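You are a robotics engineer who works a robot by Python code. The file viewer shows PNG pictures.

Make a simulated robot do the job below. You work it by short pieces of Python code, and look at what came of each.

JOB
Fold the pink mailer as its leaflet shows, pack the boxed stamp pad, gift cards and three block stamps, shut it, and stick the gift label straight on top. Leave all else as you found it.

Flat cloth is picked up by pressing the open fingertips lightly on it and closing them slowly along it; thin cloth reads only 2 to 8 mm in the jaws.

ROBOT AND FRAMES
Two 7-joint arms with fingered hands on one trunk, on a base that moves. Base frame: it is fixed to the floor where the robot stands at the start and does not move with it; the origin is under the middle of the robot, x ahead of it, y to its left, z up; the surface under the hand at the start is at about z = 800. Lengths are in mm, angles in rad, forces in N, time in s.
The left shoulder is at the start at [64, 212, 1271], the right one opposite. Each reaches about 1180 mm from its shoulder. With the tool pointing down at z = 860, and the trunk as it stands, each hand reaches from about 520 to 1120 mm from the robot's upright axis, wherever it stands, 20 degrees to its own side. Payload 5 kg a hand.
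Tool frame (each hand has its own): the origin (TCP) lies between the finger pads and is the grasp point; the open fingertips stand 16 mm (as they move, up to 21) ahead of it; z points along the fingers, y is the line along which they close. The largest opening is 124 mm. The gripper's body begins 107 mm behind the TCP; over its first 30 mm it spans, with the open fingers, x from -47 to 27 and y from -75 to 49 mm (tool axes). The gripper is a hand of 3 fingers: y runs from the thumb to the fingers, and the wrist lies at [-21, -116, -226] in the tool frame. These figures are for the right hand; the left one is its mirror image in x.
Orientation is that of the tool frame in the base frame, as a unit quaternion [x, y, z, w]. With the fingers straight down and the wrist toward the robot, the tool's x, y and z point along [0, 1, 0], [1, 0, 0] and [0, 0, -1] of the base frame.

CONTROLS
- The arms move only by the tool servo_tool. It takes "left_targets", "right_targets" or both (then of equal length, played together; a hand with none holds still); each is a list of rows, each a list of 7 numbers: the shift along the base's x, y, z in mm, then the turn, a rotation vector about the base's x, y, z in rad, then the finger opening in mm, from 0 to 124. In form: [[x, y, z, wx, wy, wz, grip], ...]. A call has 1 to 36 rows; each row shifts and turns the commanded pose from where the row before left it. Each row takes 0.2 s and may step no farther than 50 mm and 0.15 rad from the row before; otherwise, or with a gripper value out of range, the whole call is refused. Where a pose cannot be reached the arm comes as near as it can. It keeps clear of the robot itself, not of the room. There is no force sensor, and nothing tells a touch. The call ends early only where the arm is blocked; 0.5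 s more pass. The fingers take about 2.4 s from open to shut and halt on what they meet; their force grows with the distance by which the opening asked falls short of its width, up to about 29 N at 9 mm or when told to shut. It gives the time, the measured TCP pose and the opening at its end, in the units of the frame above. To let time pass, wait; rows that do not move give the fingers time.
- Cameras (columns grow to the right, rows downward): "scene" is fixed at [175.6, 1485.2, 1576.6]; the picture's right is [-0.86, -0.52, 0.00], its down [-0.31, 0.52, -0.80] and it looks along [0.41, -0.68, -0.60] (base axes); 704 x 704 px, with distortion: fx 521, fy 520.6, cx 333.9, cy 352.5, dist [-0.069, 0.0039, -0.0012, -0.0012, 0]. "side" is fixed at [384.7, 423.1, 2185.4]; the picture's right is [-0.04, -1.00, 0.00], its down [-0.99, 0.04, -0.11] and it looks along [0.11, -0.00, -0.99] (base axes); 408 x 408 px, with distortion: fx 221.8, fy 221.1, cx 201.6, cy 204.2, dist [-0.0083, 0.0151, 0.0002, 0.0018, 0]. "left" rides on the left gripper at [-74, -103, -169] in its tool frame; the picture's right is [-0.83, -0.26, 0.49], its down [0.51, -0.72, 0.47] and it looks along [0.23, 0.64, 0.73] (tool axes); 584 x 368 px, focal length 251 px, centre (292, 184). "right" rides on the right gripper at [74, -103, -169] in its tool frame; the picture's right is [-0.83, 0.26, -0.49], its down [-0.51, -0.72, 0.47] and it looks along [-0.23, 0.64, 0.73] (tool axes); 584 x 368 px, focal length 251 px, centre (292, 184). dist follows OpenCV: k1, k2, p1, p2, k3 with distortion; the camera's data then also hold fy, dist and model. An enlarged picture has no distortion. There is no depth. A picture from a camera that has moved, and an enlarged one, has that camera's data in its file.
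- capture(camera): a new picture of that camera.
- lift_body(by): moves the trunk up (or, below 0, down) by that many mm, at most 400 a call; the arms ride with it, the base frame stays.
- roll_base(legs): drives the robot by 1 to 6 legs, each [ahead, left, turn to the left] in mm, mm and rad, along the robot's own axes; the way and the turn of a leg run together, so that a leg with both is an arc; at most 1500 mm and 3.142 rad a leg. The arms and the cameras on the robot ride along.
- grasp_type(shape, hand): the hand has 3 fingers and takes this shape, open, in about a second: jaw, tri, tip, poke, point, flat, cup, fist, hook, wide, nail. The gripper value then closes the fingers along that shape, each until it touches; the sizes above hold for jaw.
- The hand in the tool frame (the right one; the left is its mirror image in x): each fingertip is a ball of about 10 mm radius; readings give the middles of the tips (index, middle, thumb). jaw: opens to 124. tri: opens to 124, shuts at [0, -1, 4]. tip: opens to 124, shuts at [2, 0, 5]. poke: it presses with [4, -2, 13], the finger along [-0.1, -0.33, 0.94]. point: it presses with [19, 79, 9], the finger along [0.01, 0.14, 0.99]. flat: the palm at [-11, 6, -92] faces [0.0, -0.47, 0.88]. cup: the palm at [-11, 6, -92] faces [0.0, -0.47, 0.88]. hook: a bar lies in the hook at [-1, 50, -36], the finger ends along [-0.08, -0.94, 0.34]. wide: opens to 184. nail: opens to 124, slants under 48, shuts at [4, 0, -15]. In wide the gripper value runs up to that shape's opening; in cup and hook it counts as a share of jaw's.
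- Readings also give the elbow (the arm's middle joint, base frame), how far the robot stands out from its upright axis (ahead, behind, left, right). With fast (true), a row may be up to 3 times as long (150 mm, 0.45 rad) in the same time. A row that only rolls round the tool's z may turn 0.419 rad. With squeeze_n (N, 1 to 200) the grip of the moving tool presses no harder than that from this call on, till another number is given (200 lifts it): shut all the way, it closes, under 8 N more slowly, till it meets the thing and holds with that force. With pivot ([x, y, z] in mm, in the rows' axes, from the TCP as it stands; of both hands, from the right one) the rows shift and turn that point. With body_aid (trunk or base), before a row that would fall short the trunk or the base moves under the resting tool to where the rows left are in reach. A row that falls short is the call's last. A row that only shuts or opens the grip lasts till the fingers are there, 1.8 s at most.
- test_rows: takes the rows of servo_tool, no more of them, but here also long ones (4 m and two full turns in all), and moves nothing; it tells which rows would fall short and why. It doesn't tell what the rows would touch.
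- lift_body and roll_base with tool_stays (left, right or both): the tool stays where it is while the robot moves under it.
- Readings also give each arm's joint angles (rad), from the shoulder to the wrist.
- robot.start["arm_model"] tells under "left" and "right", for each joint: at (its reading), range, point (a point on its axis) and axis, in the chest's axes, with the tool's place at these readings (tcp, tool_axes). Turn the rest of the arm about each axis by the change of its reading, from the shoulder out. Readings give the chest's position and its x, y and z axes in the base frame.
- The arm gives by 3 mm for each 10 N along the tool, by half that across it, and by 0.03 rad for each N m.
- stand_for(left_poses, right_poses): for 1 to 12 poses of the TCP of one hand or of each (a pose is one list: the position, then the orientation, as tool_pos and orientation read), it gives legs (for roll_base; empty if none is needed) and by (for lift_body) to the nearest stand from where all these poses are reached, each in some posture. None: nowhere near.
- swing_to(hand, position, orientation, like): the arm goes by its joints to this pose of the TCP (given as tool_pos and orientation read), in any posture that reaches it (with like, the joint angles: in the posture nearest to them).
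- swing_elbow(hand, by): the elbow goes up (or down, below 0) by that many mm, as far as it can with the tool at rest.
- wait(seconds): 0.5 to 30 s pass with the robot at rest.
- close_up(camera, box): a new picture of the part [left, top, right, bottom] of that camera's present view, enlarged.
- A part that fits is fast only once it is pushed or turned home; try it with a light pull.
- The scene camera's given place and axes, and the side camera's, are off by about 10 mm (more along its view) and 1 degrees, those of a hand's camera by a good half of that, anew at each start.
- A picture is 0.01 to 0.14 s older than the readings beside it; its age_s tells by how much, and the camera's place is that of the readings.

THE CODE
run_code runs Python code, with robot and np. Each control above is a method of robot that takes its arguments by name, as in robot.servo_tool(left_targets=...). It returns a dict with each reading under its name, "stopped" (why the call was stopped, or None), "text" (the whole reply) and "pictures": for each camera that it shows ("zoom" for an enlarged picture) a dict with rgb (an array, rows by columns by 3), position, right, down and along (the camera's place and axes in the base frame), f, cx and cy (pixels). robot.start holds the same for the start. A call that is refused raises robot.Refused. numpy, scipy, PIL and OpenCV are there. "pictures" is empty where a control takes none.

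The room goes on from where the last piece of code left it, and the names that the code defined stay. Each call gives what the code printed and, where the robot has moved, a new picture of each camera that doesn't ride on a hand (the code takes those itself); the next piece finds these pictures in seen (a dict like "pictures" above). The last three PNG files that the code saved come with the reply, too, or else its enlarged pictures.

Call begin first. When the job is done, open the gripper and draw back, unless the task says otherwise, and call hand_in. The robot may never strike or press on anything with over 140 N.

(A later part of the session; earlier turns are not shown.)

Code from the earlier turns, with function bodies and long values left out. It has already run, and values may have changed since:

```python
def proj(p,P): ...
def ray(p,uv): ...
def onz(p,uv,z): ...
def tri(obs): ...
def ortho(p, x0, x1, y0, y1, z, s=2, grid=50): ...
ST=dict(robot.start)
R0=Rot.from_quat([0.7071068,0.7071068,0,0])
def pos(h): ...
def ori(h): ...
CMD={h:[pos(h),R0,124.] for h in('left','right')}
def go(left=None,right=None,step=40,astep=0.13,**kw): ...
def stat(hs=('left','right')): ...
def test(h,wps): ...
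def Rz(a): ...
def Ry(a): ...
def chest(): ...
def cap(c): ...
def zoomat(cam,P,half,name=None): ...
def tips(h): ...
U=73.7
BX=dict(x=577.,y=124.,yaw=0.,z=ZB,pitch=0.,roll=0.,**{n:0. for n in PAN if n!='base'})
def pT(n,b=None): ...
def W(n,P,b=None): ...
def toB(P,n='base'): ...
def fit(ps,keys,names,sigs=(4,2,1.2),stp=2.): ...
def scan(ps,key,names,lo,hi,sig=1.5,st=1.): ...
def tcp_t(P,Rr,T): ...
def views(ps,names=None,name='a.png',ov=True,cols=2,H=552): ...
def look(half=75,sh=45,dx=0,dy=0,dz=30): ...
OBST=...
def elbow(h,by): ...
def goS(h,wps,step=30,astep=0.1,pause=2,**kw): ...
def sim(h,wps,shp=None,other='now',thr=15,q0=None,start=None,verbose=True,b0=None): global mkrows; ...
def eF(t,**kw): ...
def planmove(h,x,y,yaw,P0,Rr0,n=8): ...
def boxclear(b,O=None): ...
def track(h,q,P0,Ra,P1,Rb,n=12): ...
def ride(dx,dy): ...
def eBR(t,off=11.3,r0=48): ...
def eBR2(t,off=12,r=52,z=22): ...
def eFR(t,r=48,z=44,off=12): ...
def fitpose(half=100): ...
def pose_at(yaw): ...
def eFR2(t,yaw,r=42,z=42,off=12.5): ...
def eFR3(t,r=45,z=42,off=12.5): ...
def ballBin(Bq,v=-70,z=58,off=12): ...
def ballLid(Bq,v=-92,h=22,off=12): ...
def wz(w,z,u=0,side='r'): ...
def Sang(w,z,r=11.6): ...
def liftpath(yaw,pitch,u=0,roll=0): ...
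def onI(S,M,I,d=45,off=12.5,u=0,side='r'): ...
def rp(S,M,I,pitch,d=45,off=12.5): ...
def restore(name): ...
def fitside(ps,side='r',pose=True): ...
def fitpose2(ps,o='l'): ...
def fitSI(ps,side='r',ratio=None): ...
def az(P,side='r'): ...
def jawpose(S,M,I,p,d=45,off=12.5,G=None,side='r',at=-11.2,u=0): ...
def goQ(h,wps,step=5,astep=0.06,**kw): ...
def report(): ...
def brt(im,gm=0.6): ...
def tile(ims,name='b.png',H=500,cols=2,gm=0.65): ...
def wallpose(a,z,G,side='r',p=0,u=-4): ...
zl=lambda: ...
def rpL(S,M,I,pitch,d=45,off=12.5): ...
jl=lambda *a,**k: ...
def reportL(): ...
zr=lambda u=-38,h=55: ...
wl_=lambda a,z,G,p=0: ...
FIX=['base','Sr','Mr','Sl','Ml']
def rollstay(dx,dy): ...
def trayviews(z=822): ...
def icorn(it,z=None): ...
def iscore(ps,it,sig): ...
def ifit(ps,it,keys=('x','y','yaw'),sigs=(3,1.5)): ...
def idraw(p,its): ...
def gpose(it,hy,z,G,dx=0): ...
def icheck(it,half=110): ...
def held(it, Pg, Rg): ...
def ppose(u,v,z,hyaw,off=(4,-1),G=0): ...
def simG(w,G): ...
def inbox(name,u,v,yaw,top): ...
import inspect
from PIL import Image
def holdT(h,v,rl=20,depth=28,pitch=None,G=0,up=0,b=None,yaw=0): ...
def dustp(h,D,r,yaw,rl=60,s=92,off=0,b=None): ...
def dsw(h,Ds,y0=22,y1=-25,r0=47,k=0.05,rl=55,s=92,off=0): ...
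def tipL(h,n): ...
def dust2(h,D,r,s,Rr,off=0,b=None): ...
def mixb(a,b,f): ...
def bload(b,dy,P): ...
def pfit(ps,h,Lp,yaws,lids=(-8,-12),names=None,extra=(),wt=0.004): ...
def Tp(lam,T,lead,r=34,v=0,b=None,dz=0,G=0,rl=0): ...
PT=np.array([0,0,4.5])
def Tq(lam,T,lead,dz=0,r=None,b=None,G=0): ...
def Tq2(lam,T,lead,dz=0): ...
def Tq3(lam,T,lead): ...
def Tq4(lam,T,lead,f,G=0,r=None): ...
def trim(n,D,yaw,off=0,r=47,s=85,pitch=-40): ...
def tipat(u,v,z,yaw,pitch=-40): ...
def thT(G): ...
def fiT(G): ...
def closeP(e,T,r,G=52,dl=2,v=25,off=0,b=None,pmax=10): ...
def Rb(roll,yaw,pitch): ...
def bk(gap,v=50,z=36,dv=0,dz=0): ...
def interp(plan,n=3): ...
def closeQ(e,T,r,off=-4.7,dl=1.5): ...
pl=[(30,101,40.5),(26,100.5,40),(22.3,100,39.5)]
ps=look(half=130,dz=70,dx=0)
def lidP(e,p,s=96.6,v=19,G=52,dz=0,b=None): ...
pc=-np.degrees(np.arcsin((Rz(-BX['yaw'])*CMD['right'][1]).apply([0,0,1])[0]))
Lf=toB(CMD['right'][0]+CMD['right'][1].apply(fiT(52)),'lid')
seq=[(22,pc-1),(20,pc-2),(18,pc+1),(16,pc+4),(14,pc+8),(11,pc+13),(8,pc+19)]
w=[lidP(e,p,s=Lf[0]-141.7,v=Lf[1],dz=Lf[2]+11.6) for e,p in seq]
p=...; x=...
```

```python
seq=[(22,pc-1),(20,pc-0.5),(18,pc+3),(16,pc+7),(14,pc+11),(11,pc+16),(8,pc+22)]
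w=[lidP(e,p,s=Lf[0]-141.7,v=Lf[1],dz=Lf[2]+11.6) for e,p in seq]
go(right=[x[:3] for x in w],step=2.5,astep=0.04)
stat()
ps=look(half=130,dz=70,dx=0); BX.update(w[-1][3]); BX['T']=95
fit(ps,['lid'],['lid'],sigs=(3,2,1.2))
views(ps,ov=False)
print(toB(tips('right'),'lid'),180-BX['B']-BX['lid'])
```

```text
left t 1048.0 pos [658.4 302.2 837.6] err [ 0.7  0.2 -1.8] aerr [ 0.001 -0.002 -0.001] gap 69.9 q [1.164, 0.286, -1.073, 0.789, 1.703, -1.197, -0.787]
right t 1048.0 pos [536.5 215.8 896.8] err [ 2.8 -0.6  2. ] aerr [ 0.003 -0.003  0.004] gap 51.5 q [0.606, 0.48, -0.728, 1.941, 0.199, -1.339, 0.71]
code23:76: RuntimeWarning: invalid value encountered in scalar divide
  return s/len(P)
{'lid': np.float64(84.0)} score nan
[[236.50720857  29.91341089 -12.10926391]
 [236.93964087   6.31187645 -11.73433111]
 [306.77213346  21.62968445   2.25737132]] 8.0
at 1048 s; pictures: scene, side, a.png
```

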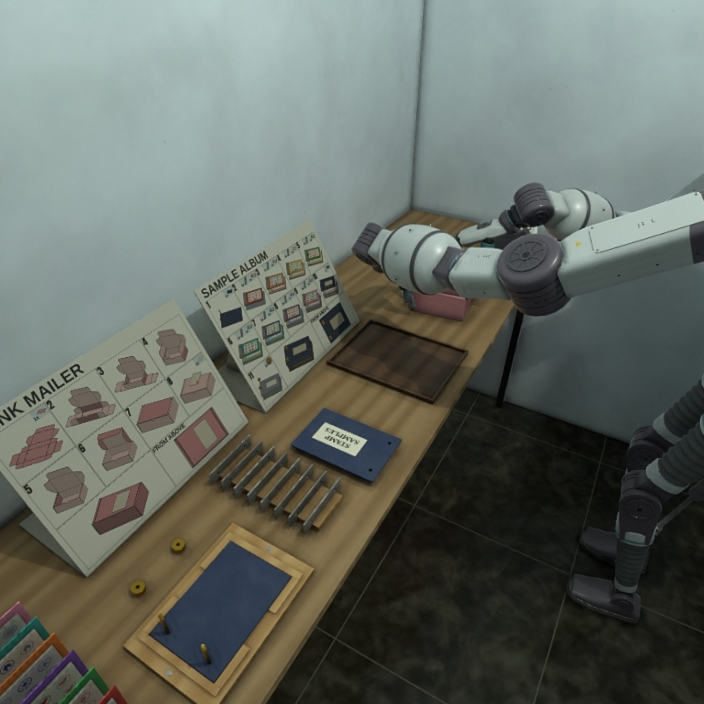

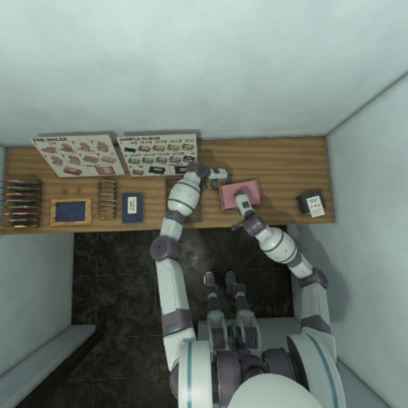

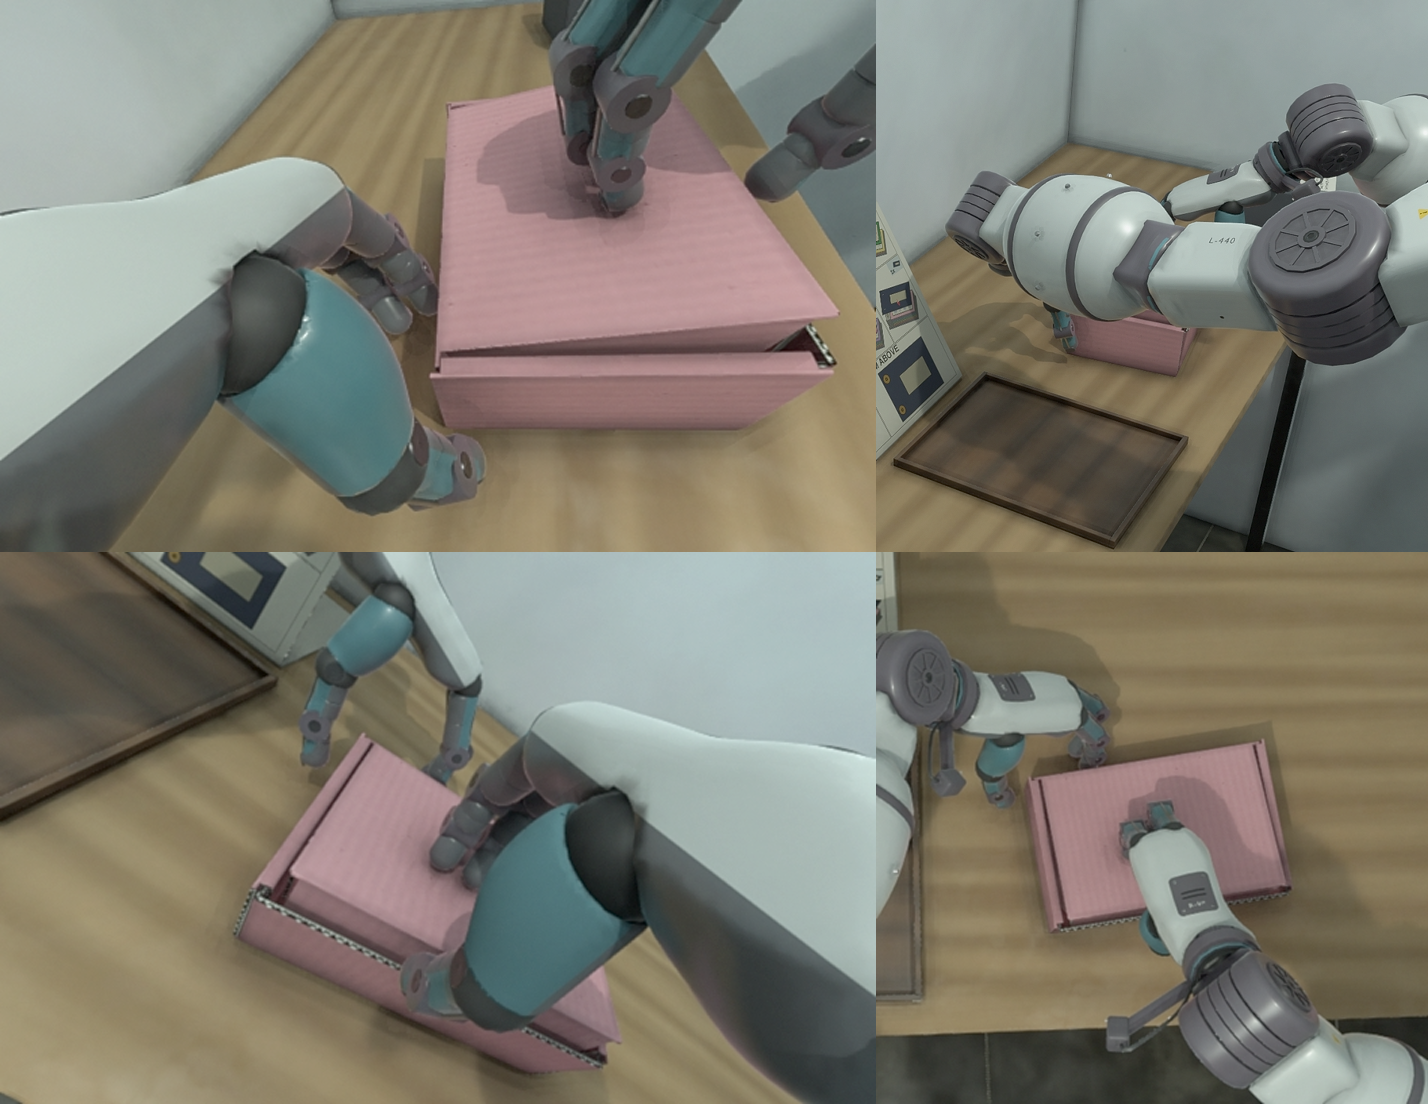

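```python
seq=[(5,-2),(2,2),(0,4),(-1.5,4)]
w=[lidP(e,p,s=Lf[0]-141.7,v=Lf[1],dz=Lf[2]+11.6) for e,p in seq]
go(right=[x[:3] for x in w],step=2.5,astep=0.04)
stat()
ps=look(half=130,dz=70,dx=0)
views(ps,ov=False)
print(toB(tips('right')))
z=zoomat('left',W('base',[-60,100,68]),60); z2=zoomat('right',W('base',[-75,90,68]),60)
tile([z['rgb'],z2['rgb']],'b.png',H=550)
```

```text
left t 1049.9 pos [658.3 302.2 837.9] err [ 0.6  0.2 -1.5] aerr [ 0.001 -0.002 -0.001] gap 69.9 q [1.166, 0.288, -1.073, 0.792, 1.702, -1.196, -0.785]
right t 1049.9 pos [535.  215.3 887.4] err [ 2.9 -0.9  2.9] aerr [ 0.005 -0.004  0.001] gap 51.7 q [0.668, 0.452, -0.728, 1.864, 0.335, -1.452, 0.67]
[[-18.23315405  30.5091203   78.04777262]
 [-18.05943899   7.71228998  77.24505815]
 [-89.70536667  21.41885409  85.26510477]]
at 1050 s; pictures: scene, side, a.png, b.png
```

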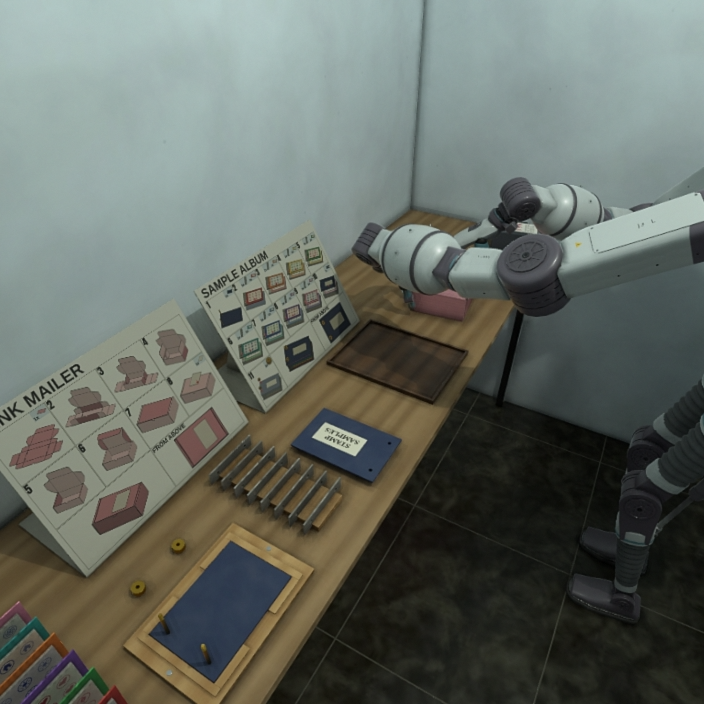

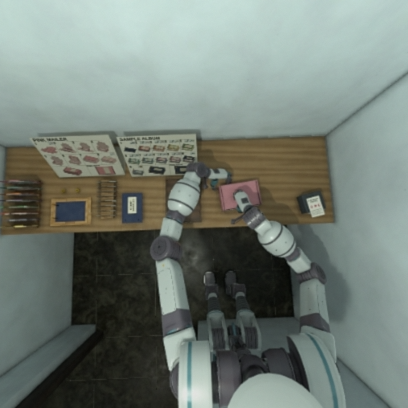

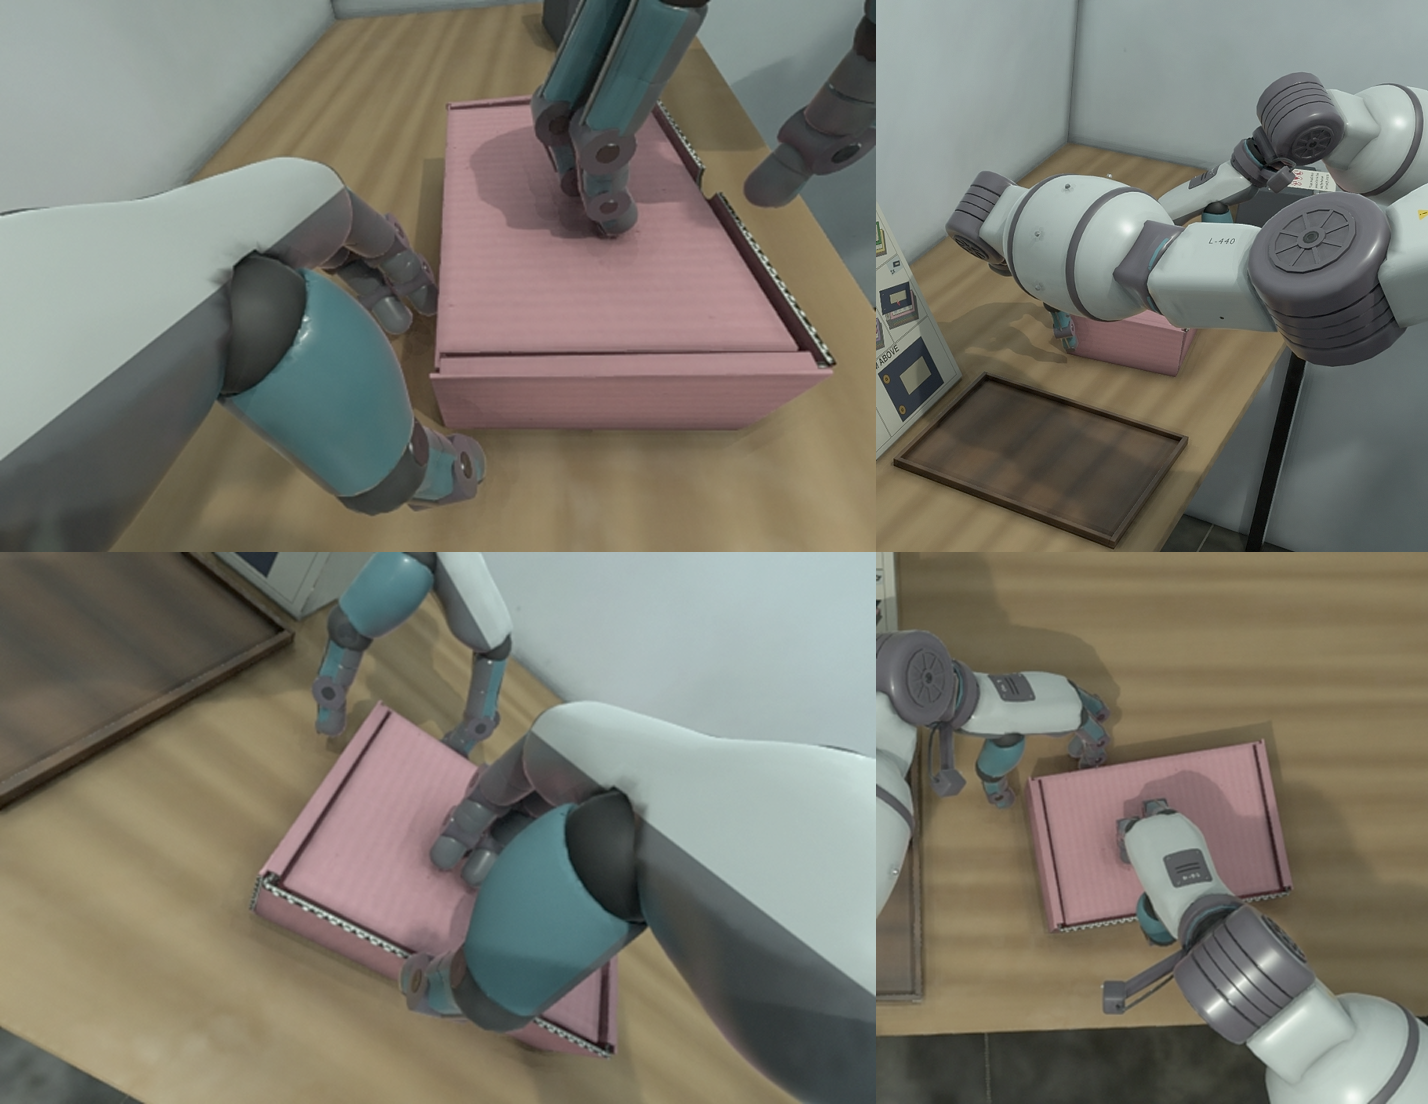

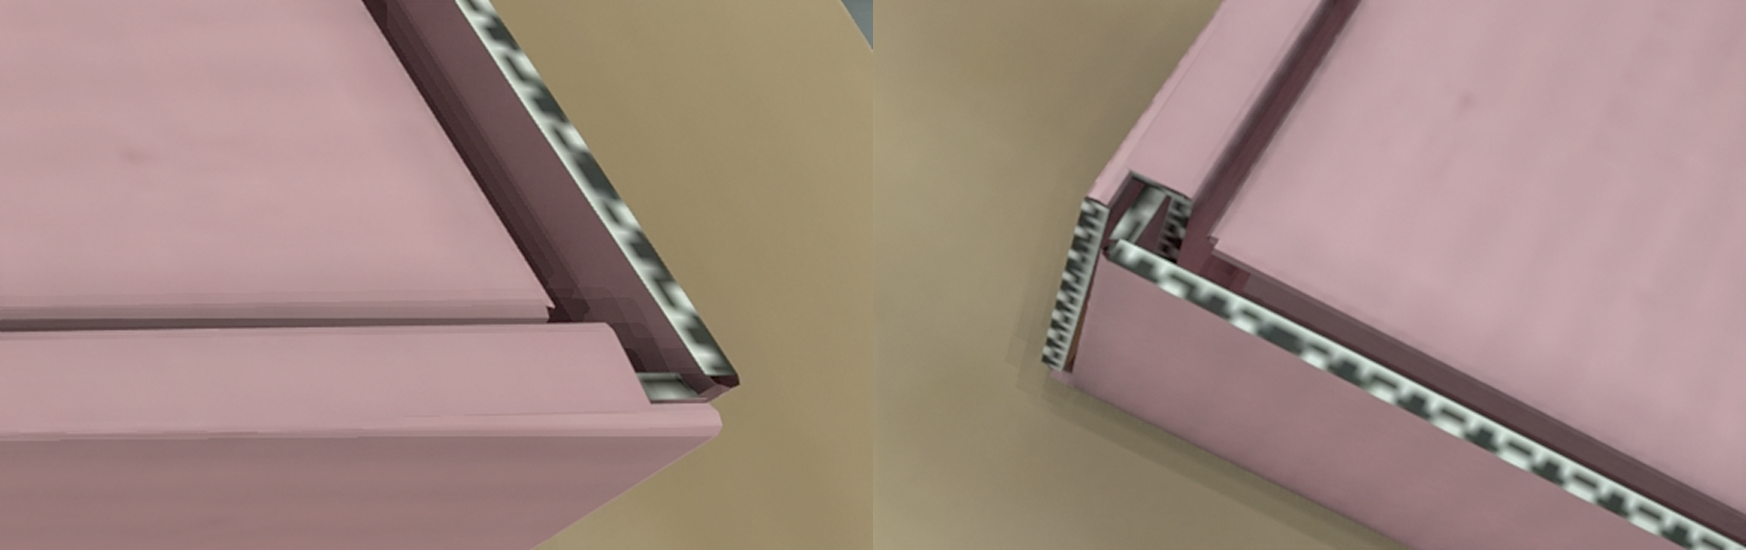

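```python
P,Rr,g_=CMD['right']
goS('right',[(P+[0,0,12],Rr,g_)],step=3)
goS('right',[(P+[-20,-60,60],Rr,g_)],step=15)
robot.wait(seconds=3)
ps=look(half=130,dz=70,dx=0)
views(ps,ov=False)
z=zoomat('left',W('base',[-60,100,68]),60); z2=zoomat('right',W('base',[-75,90,68]),60)
tile([z['rgb'],z2['rgb']],'b.png',H=550)
```

```text
at 1056 s; pictures: scene, side, a.png, b.png
```

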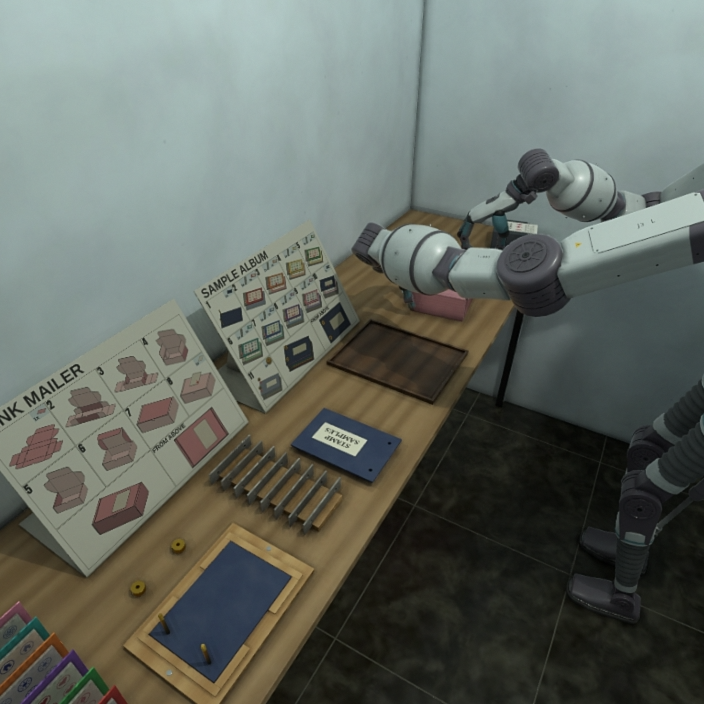

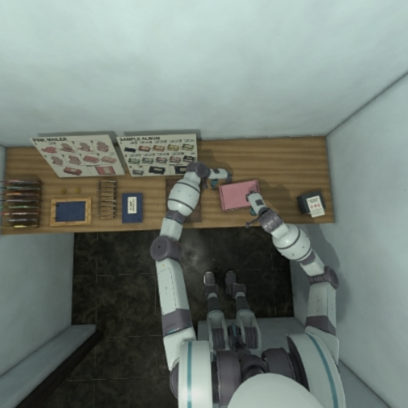

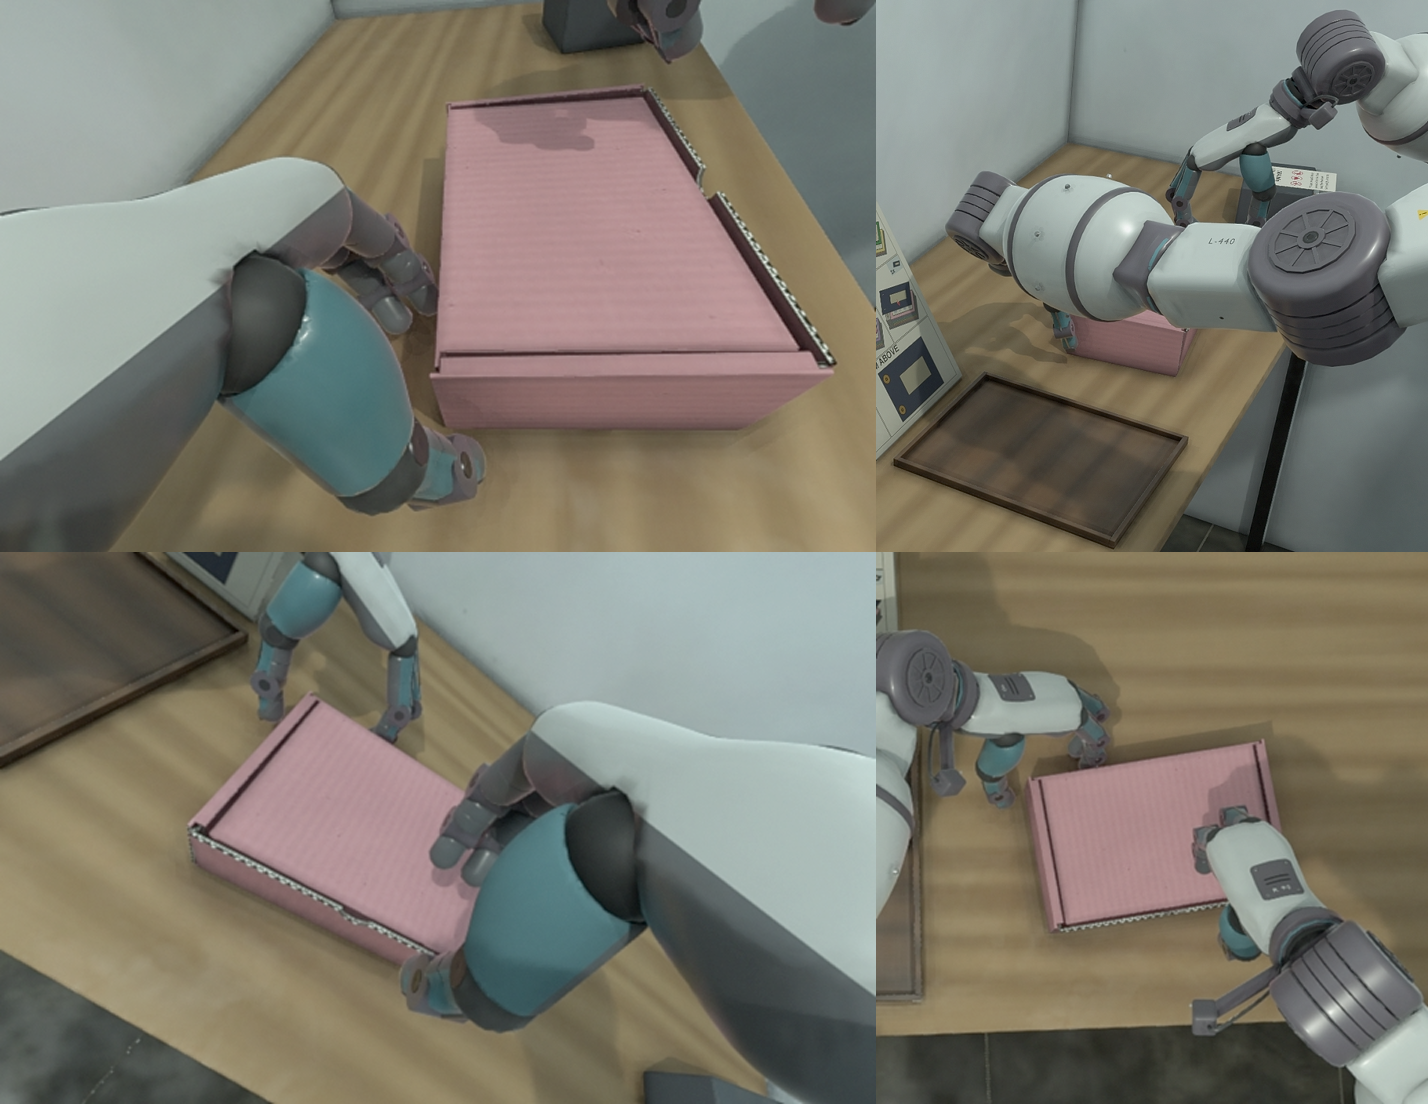

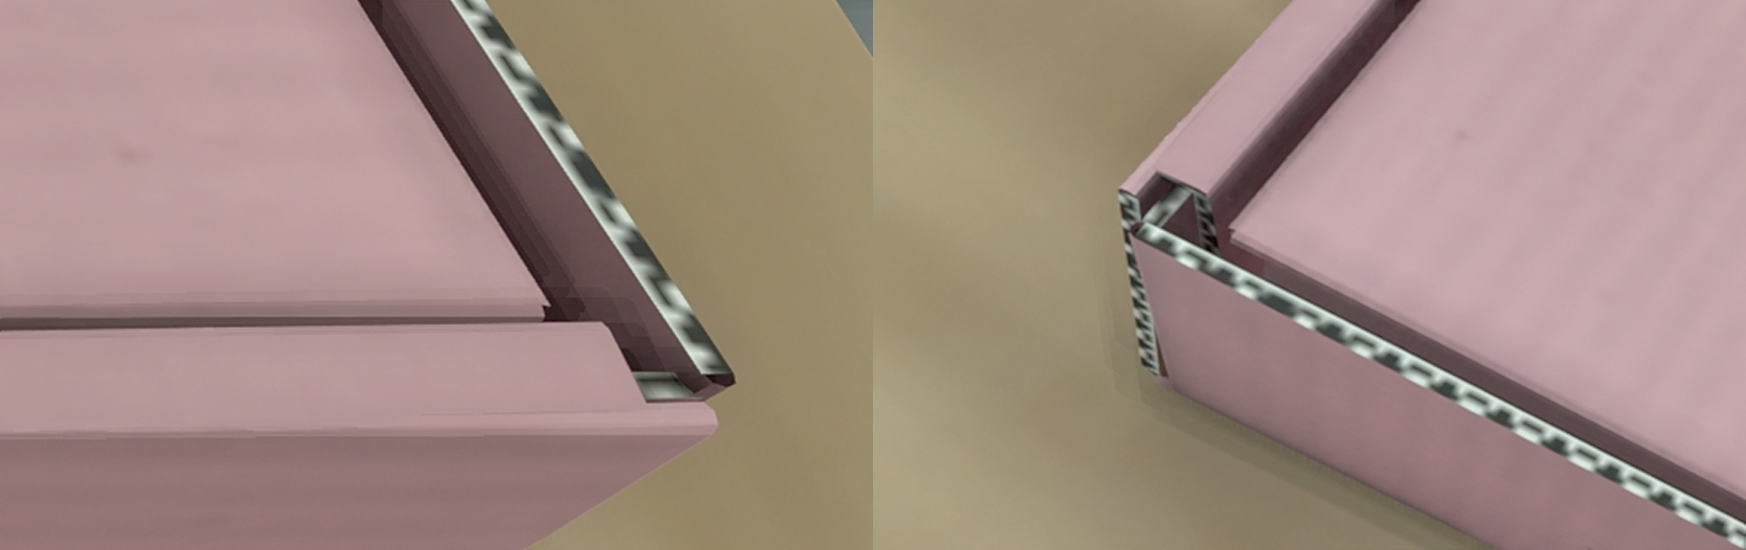

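```python
BX.update(B=88,lid=93,T=88)
fit(ps,['x','y','yaw'],['base','Sr','Mr','Sl','Ml','F'],sigs=(2,1.2)); scan(ps,'F',['F'],80,95)
def Fp(F,off=0,v=38,z=52,p=-38,G=52,dz=0):
    Rr=Rz(BX['yaw'])*Ry(p)*R0
    return (tcp_t(W('F',[-U-z,v,-1.6-9-off],{**BX,'F':F})+[0,0,dz],Rr,thT(G)),Rr,G,{'F':F})
w=[Fp(86,25,dz=50),Fp(86,12),Fp(86,0),Fp(91,0)]
r_=sim('right',w,shp='jaw')
views(ps,['base','F','lid','Sl','Sr','Ml','Mr'],ov=True)
```

```text
{'x': np.float64(594.1), 'y': np.float64(199.8), 'yaw': np.float64(9.0)} score 1.768
F 88.0 [(88.0, 2.43)]
0 elb [ -25 -145  948] q [ 0.3  0.5 -0.7  2.1 -0.4 -0.9  0.9]  
1 elb [ -33 -129  939] q [ 0.3  0.5 -0.7  2.  -0.5 -0.8  1. ]  thtip/F:11 idxtip/lid:15 midtip/lid:15
2 elb [ -23 -126  939] q [ 0.3  0.5 -0.7  2.  -0.5 -0.8  1. ]  thtip/F:-1 thtip/T:8 th/F:13 thtip/lid:14
3 elb [ -19 -124  939] q [ 0.3  0.5 -0.7  2.  -0.5 -0.8  1. ]  thtip/F:-1 thtip/T:4 thtip/lid:10 th/F:15
at 1056 s; pictures: a.png
```

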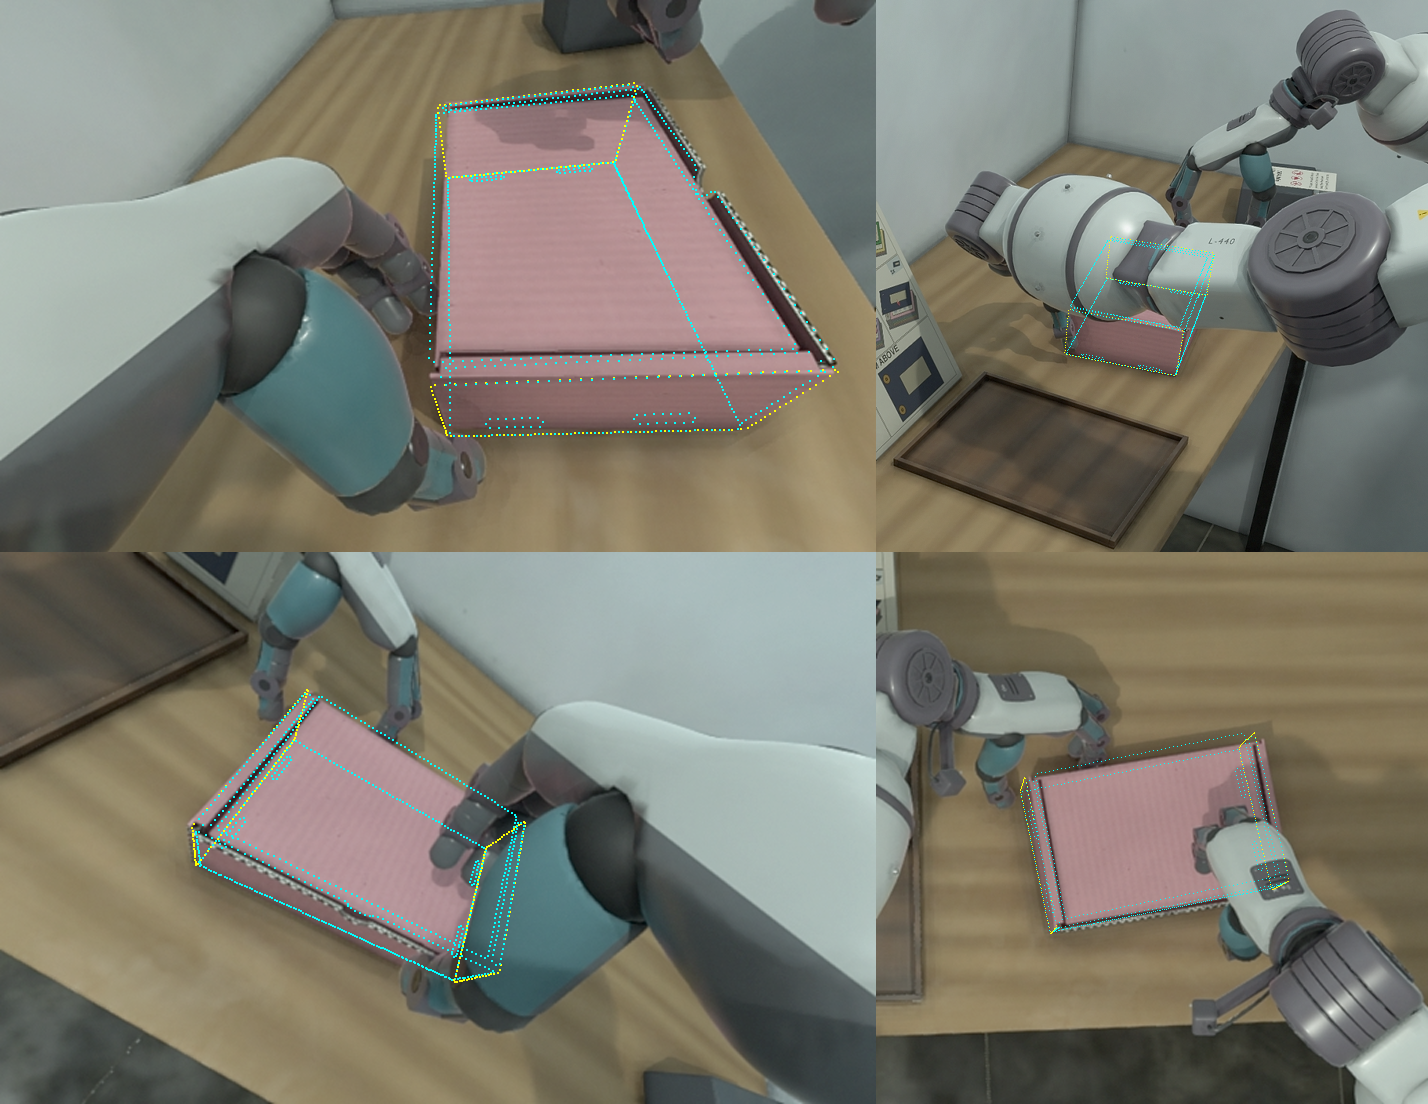

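```python
BX.update(x=590.5,y=198.5,yaw=7.3,F=88,B=88.5,lid=92.5,T=88)
P,Rr,g_=CMD['left']
wl=[(P+[14,3,0],Rr,g_),(P+[14,40,110],Rr,g_),(np.array([590,440,1010.]),Rz(-45)*Ry(-5)*R0,g_),(np.array([500,370,985.]),Rz(0)*Ry(-5)*R0,g_)]
sim('left',wl,shp='jaw')
wr=[(np.array([480,-60,990.]),Rz(0)*Ry(-5)*R0,52),(np.array([450,-180,975.]),Rz(-10)*Ry(0)*R0,52)]
sim('right',wr,shp='jaw')
```

```text
0 elb [ 309  581 1142] q [ 1.2  0.3 -1.1  0.7  1.7 -1.2 -0.8]  idxtip/B:5 thtip/Sl:10 idx/B:11 th/Sl:12 thtip/B:14 thtip/eBl:14 th/B:15
1 elb [ 308  647 1177] q [ 1.3  0.4 -1.1  0.9  1.7 -1.3 -0.7]  idxtip/B:12 idxtip/lid:13 thtip/Sl:15
2 elb [ 177  842 1197] q [ 1.1  0.9 -1.1  1.8  1.2 -0.9  0. ]  
3 elb [ 180  786 1118] q [ 1.   0.7 -1.1  2.1  0.4 -1.5  1.2]  
0 elb [ -15 -317 1100] q [ 0.4  1.  -0.3  2.2  0.6 -1.3  0.7]  arm/rwall:5
1 elb [ -71 -359 1156] q [ 0.1  1.1 -0.1  2.1  0.7 -1.2  0.7]  arm/rwall:-37
at 1056 s; pictures: none, as the robot has not moved
```

```python
goS('left',wl[:1],step=6); go(left=wl[1:],step=30,astep=0.1)
print(ST['right_elbow'],ST['right_joint angles'])
elbow('right',-110)
sim('right',wr,shp='jaw')
print(chest())
```

```text
[122.0, -164.6, 1020.7] [0.663, 0.56, -0.634, 2.0, 0.447, -1.536, 0.641]
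right elbow [69.3, 13.6, 923.9] [0.461, 0.129, -0.213, 2.002, 0.134, -1.684, 0.155]
0 elb [ -2 -91 929] q [ 0.3  0.3  0.2  2.2  0.4 -1.6  0.1]  
1 elb [ -23 -130  940] q [ 0.3  0.4  0.3  2.1  0.4 -1.6  0.1]  
(array([-123.4,  280.5, 1372.7]), array([[ 9.868e-01,  4.000e-04,  1.616e-01],
       [-3.000e-04,  1.000e+00, -3.000e-04],
       [-1.616e-01,  3.000e-04,  9.868e-01]]))
at 1063 s; pictures: scene, side
```

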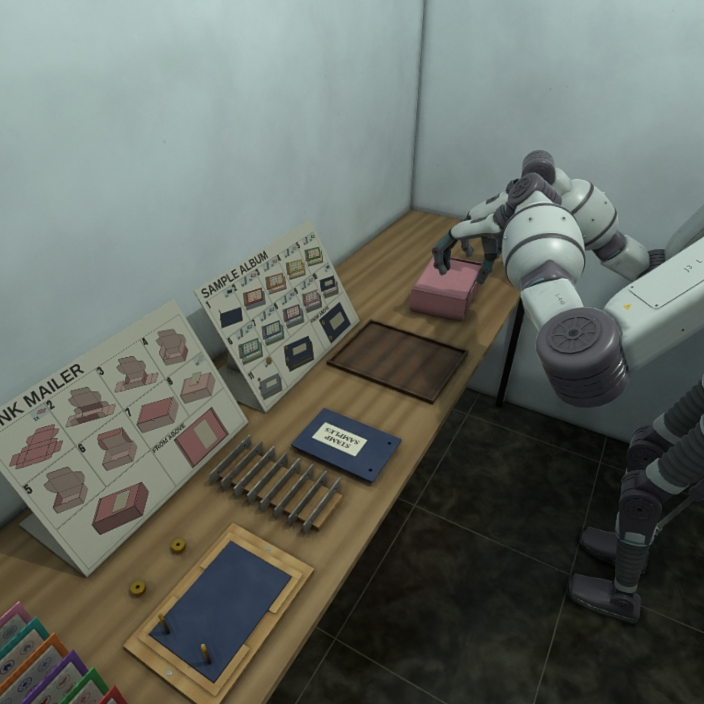

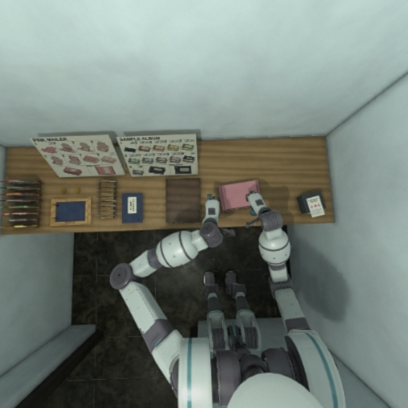

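```python
wr=[(np.array([500,-80,985.]),Rz(0)*Ry(-5)*R0,52),(np.array([470,-285,950.]),Rz(-5)*Ry(0)*R0,52)]
sim('right',wr,shp='jaw')
goS('right',wr[:1],step=30); print(ST['right_elbow'])
pa=cap('right')
goS('right',wr[1:],step=25); print(ST['right_elbow'])
pb=cap('right')
c=np.array([505,-236,872.])
zs=[zoomat('right',c,110),zoomat('scene',c,24),zoomat('side',c,22)]
tile([pa['rgb'],pb['rgb']],'a.png',H=552)
tile([z['rgb'] for z in zs],'b.png',H=590,cols=3)
```

```text
0 elb [ 10 -99 935] q [ 0.3  0.3  0.2  2.1  0.4 -1.6  0. ]  
1 elb [ -20 -178  967] q [ 0.3  0.5  0.4  1.8  0.6 -1.5 -0.2]  
[6.8, -126.8, 948.6]
[-29.8, -199.1, 981.8]
at 1068 s; pictures: scene, side, a.png
```

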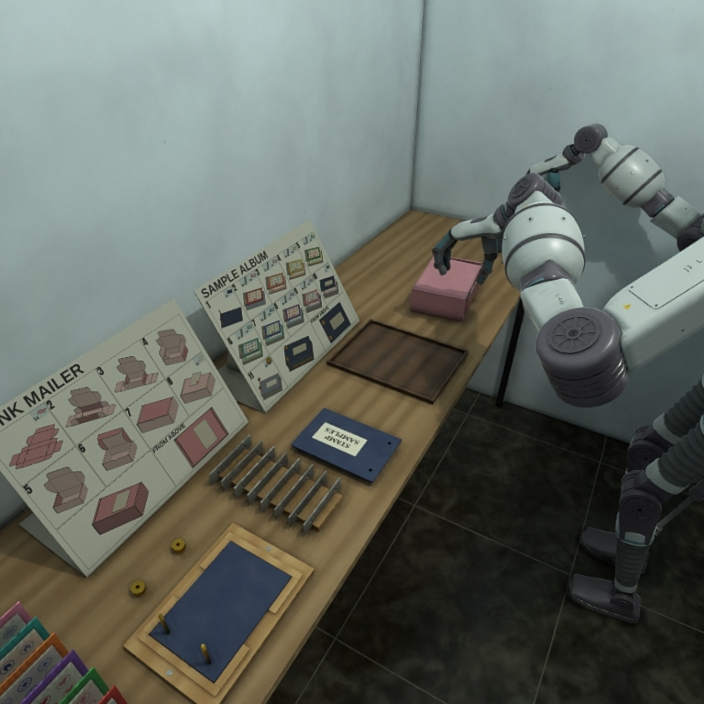

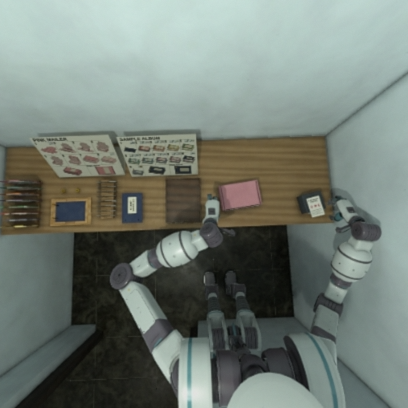

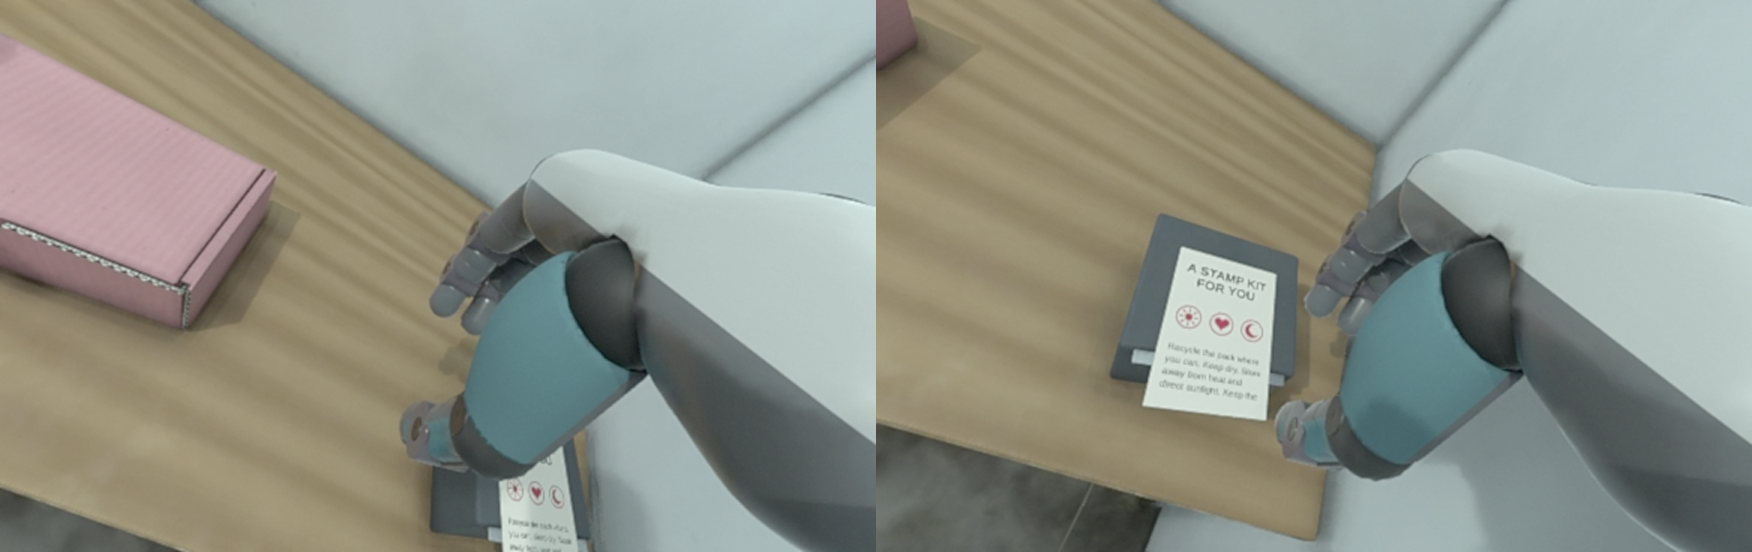

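```python
print([z['rgb'].shape for z in zs])
Image.fromarray(zs[0]['rgb']).resize((zs[0]['rgb'].shape[1]*2,zs[0]['rgb'].shape[0]*2),Image.LANCZOS).save('a.png')
tile([zs[1]['rgb'],zs[2]['rgb']],'b.png',H=700,cols=2)
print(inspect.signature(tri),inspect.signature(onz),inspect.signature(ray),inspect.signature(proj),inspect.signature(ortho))
for n in ['zoomat','cap','tri','onz','ortho']:
    try: print(restore(n)[1])
    except Exception as e: print(n,e)
```

```text
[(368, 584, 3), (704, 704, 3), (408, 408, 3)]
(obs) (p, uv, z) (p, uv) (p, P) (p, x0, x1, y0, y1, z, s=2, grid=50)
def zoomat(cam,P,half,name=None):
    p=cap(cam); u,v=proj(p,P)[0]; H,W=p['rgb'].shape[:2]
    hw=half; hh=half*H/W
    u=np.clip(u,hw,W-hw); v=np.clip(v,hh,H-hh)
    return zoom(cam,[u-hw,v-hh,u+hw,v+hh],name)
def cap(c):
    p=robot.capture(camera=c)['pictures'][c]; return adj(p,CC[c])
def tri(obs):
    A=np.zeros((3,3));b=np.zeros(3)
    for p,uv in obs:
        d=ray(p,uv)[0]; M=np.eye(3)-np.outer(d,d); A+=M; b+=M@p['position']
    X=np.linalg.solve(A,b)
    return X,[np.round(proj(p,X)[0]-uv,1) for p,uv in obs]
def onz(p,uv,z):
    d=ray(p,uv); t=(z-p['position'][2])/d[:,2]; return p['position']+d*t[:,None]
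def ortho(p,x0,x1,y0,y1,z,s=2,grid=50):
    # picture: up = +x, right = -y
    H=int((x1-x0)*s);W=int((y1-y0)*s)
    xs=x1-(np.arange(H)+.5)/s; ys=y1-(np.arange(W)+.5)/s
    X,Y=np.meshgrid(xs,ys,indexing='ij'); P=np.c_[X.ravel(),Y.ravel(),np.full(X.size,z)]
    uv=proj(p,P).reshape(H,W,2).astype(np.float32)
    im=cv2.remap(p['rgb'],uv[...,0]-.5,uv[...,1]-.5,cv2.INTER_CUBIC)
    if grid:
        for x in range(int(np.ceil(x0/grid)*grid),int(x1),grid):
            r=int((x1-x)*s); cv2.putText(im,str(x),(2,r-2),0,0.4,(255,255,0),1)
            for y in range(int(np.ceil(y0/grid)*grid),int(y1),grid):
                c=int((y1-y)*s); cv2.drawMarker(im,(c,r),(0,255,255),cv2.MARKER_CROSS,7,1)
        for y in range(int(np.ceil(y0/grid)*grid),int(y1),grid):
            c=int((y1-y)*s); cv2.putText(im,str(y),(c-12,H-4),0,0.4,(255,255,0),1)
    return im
at 1068 s; pictures: a.png, b.png
```

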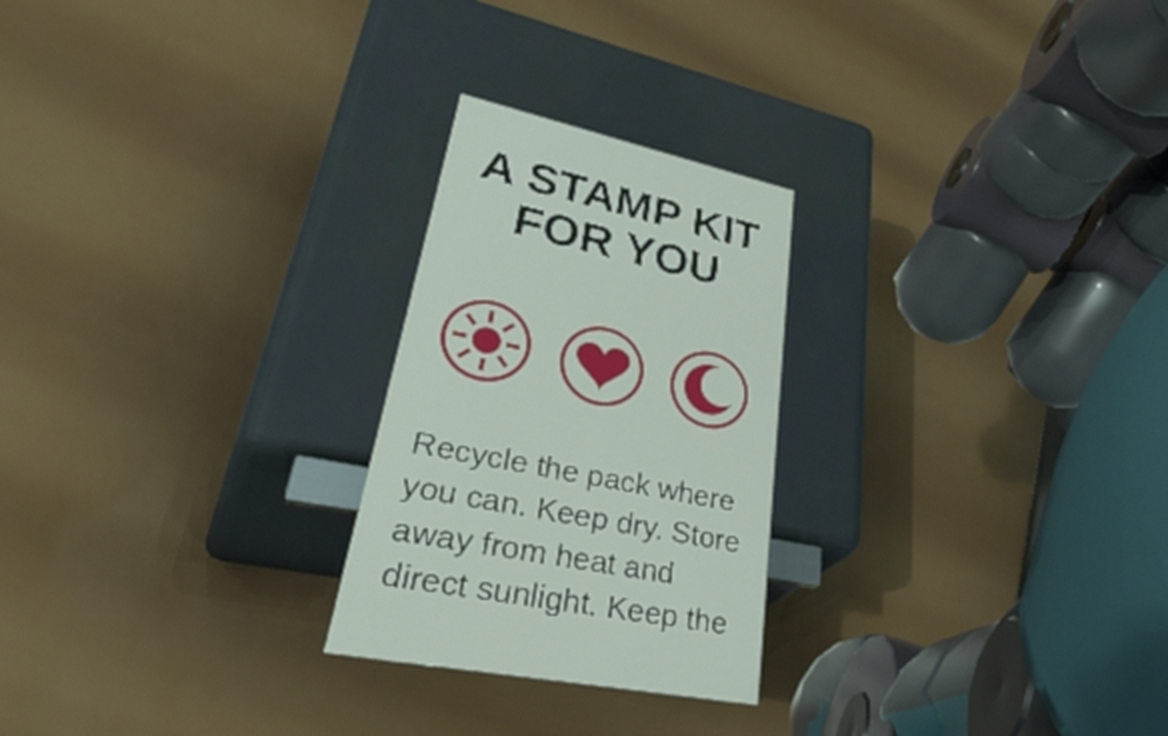

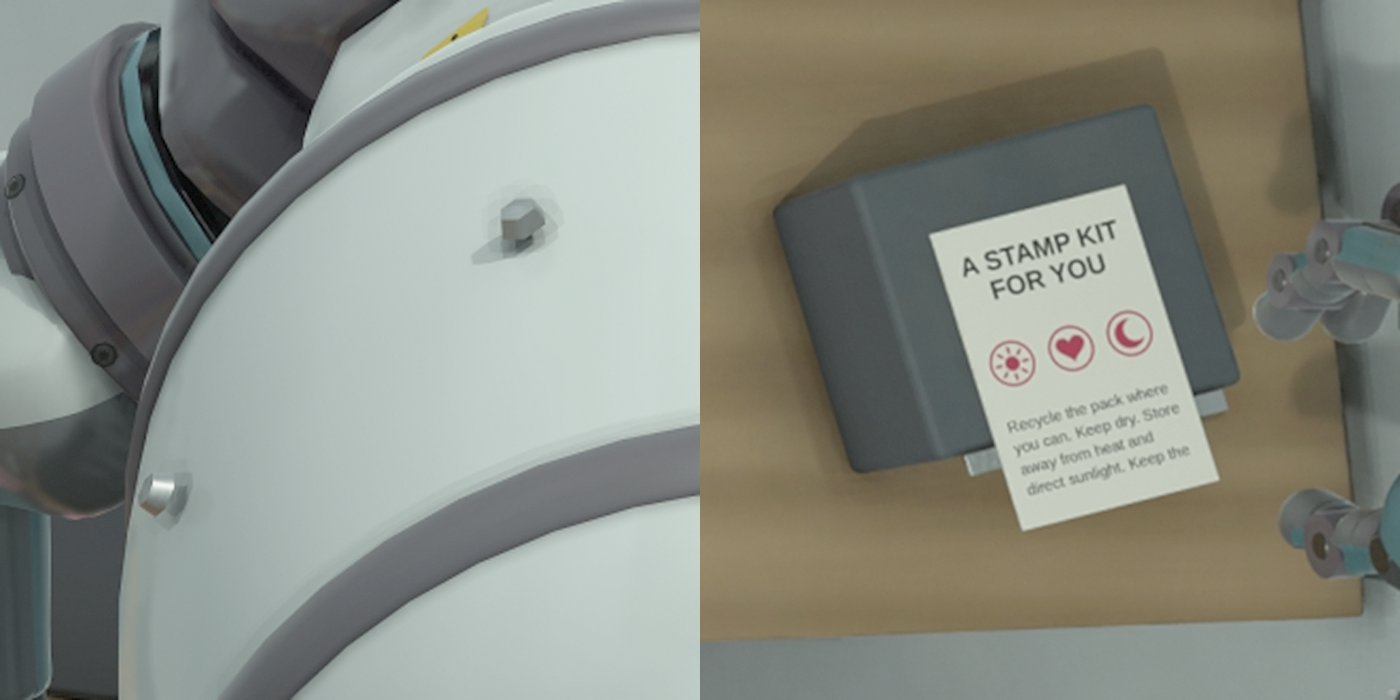

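```python
zr,zsd=zs[0],zs[2]
R_={'fl':(461,93),'fr':(795,190),'nr':(758,704),'nl':(324,653),'barl':(286,500),'barr':(820,587)}
S_={'fl':(929,234),'fr':(1127,184),'nr':(1219,480),'nl':(1023,531),'barl':(971,476),'barr':(1228,410)}
LB={}
for k in R_:
    a=np.array(R_[k])/2.; b=(np.array(S_[k])-[700,0])*408/700.
    X,e=tri([(zr,a),(zsd,b)]); LB[k]=X; print(k,X.round(1),e)
print(np.linalg.norm(LB['fl']-LB['fr']),np.linalg.norm(LB['nl']-LB['nr']),np.linalg.norm(LB['fl']-LB['nl']),np.linalg.norm(LB['fr']-LB['nr']))
d=(LB['fl']+LB['fr']-LB['nl']-LB['nr'])/2; print(np.degrees(np.arctan2(d[1],d[0])),d)
```

```text
fl [ 550.  -189.6  875.5] [array([-0.7,  0.3]), array([ 0.3, -0.3])]
fr [ 565.4 -263.9  876.7] [array([ 0.2, -0. ]), array([-0.2,  0.1])]
nr [ 454.4 -286.8  876.3] [array([-1.1,  0.5]), array([ 0.5, -0.4])]
nl [ 438.7 -213.3  875.3] [array([-1.,  1.]), array([ 0.2, -0.5])]
barl [ 459.8 -196.9  874. ] [array([-1.1,  1. ]), array([ 0.3, -0.6])]
barr [ 480.1 -293.5  875.1] [array([-0.9,  0.2]), array([ 0.5, -0.2])]
75.85516039691638 75.15095061881811 113.80579959823389 113.3241687466368
11.828710088778774 [111.15247229  23.2790951    0.28477653]
at 1068 s; pictures: none, as the robot has not moved
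```

```python
LY=11.8; LN=(LB['nl']+LB['nr'])/2; LN[2]=875.7; ld=Rz(LY).apply([1,0,0])
OBST['disp']=(LN+ld*(33+53.5)+[0,0,-38.7],np.array([53.5,58,36.5]),Rz(LY).as_matrix())
OBST['label']=(LN+ld*(24+5)+[0,0,-2.7],np.array([5,50,2]),Rz(LY).as_matrix())
def labP(d,G,sk=-8,p=-88,dz=0,lat=3):
    Rr=Rz(LY+sk)*Ry(p)*R0
    return (tcp_t(LN+ld*d+Rz(LY).apply([0,lat,0])+[0,0,dz],Rr,PT),Rr,G)
wr=[(np.array([400,-200,985.]),Rz(0)*Ry(-20)*R0,26),(np.array([400,-200,960.]),Rz(3)*Ry(-55)*R0,26),(np.array([400,-215,915.]),Rz(3.8)*Ry(-88)*R0,26),labP(-35,26),labP(11,26),labP(11,0)]
r_=sim('right',wr,shp='jaw',thr=30)
print(test('right',wr))
```

```text
0 elb [-153 -120  931] q [-0.   0.4  0.6  2.2  0.7 -1.2 -0.2]  
1 elb [-253  -63  933] q [-0.2  0.2  0.6  2.   1.6 -0.5 -1.1]  
2 elb [-115   76  890] q [ 0.1 -0.1  0.8  1.6  2.3 -1.1 -2.1]  
3 elb [-91  37 891] q [ 0.1  0.   0.9  1.4  2.4 -1.2 -2.1]  
4 elb [-59  34 893] q [ 0.2  0.   0.8  1.3  2.3 -1.2 -2.2]  thtip/label:13 idxtip/label:14 thtip/disp:14 midtip/label:16 idxtip/disp:21 midtip/disp:23 idx/label:28 th/table:30
5 elb [-59  34 893] q [ 0.2  0.   0.8  1.3  2.3 -1.2 -2.2]  idxtip/label:4 thtip/label:5 midtip/label:7 idxtip/disp:13 thtip/disp:14 midtip/disp:15 idx/label:22 mid/label:24 th/label:30
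every row is in reach
right fingertips at the last pose, as now bent (base frame): [[461.0, -237.0, 912.0], [462.0, -260.0, 913.0], [457.0, -246.0, 840.0]]
at 1068 s; pictures: scene, side
```

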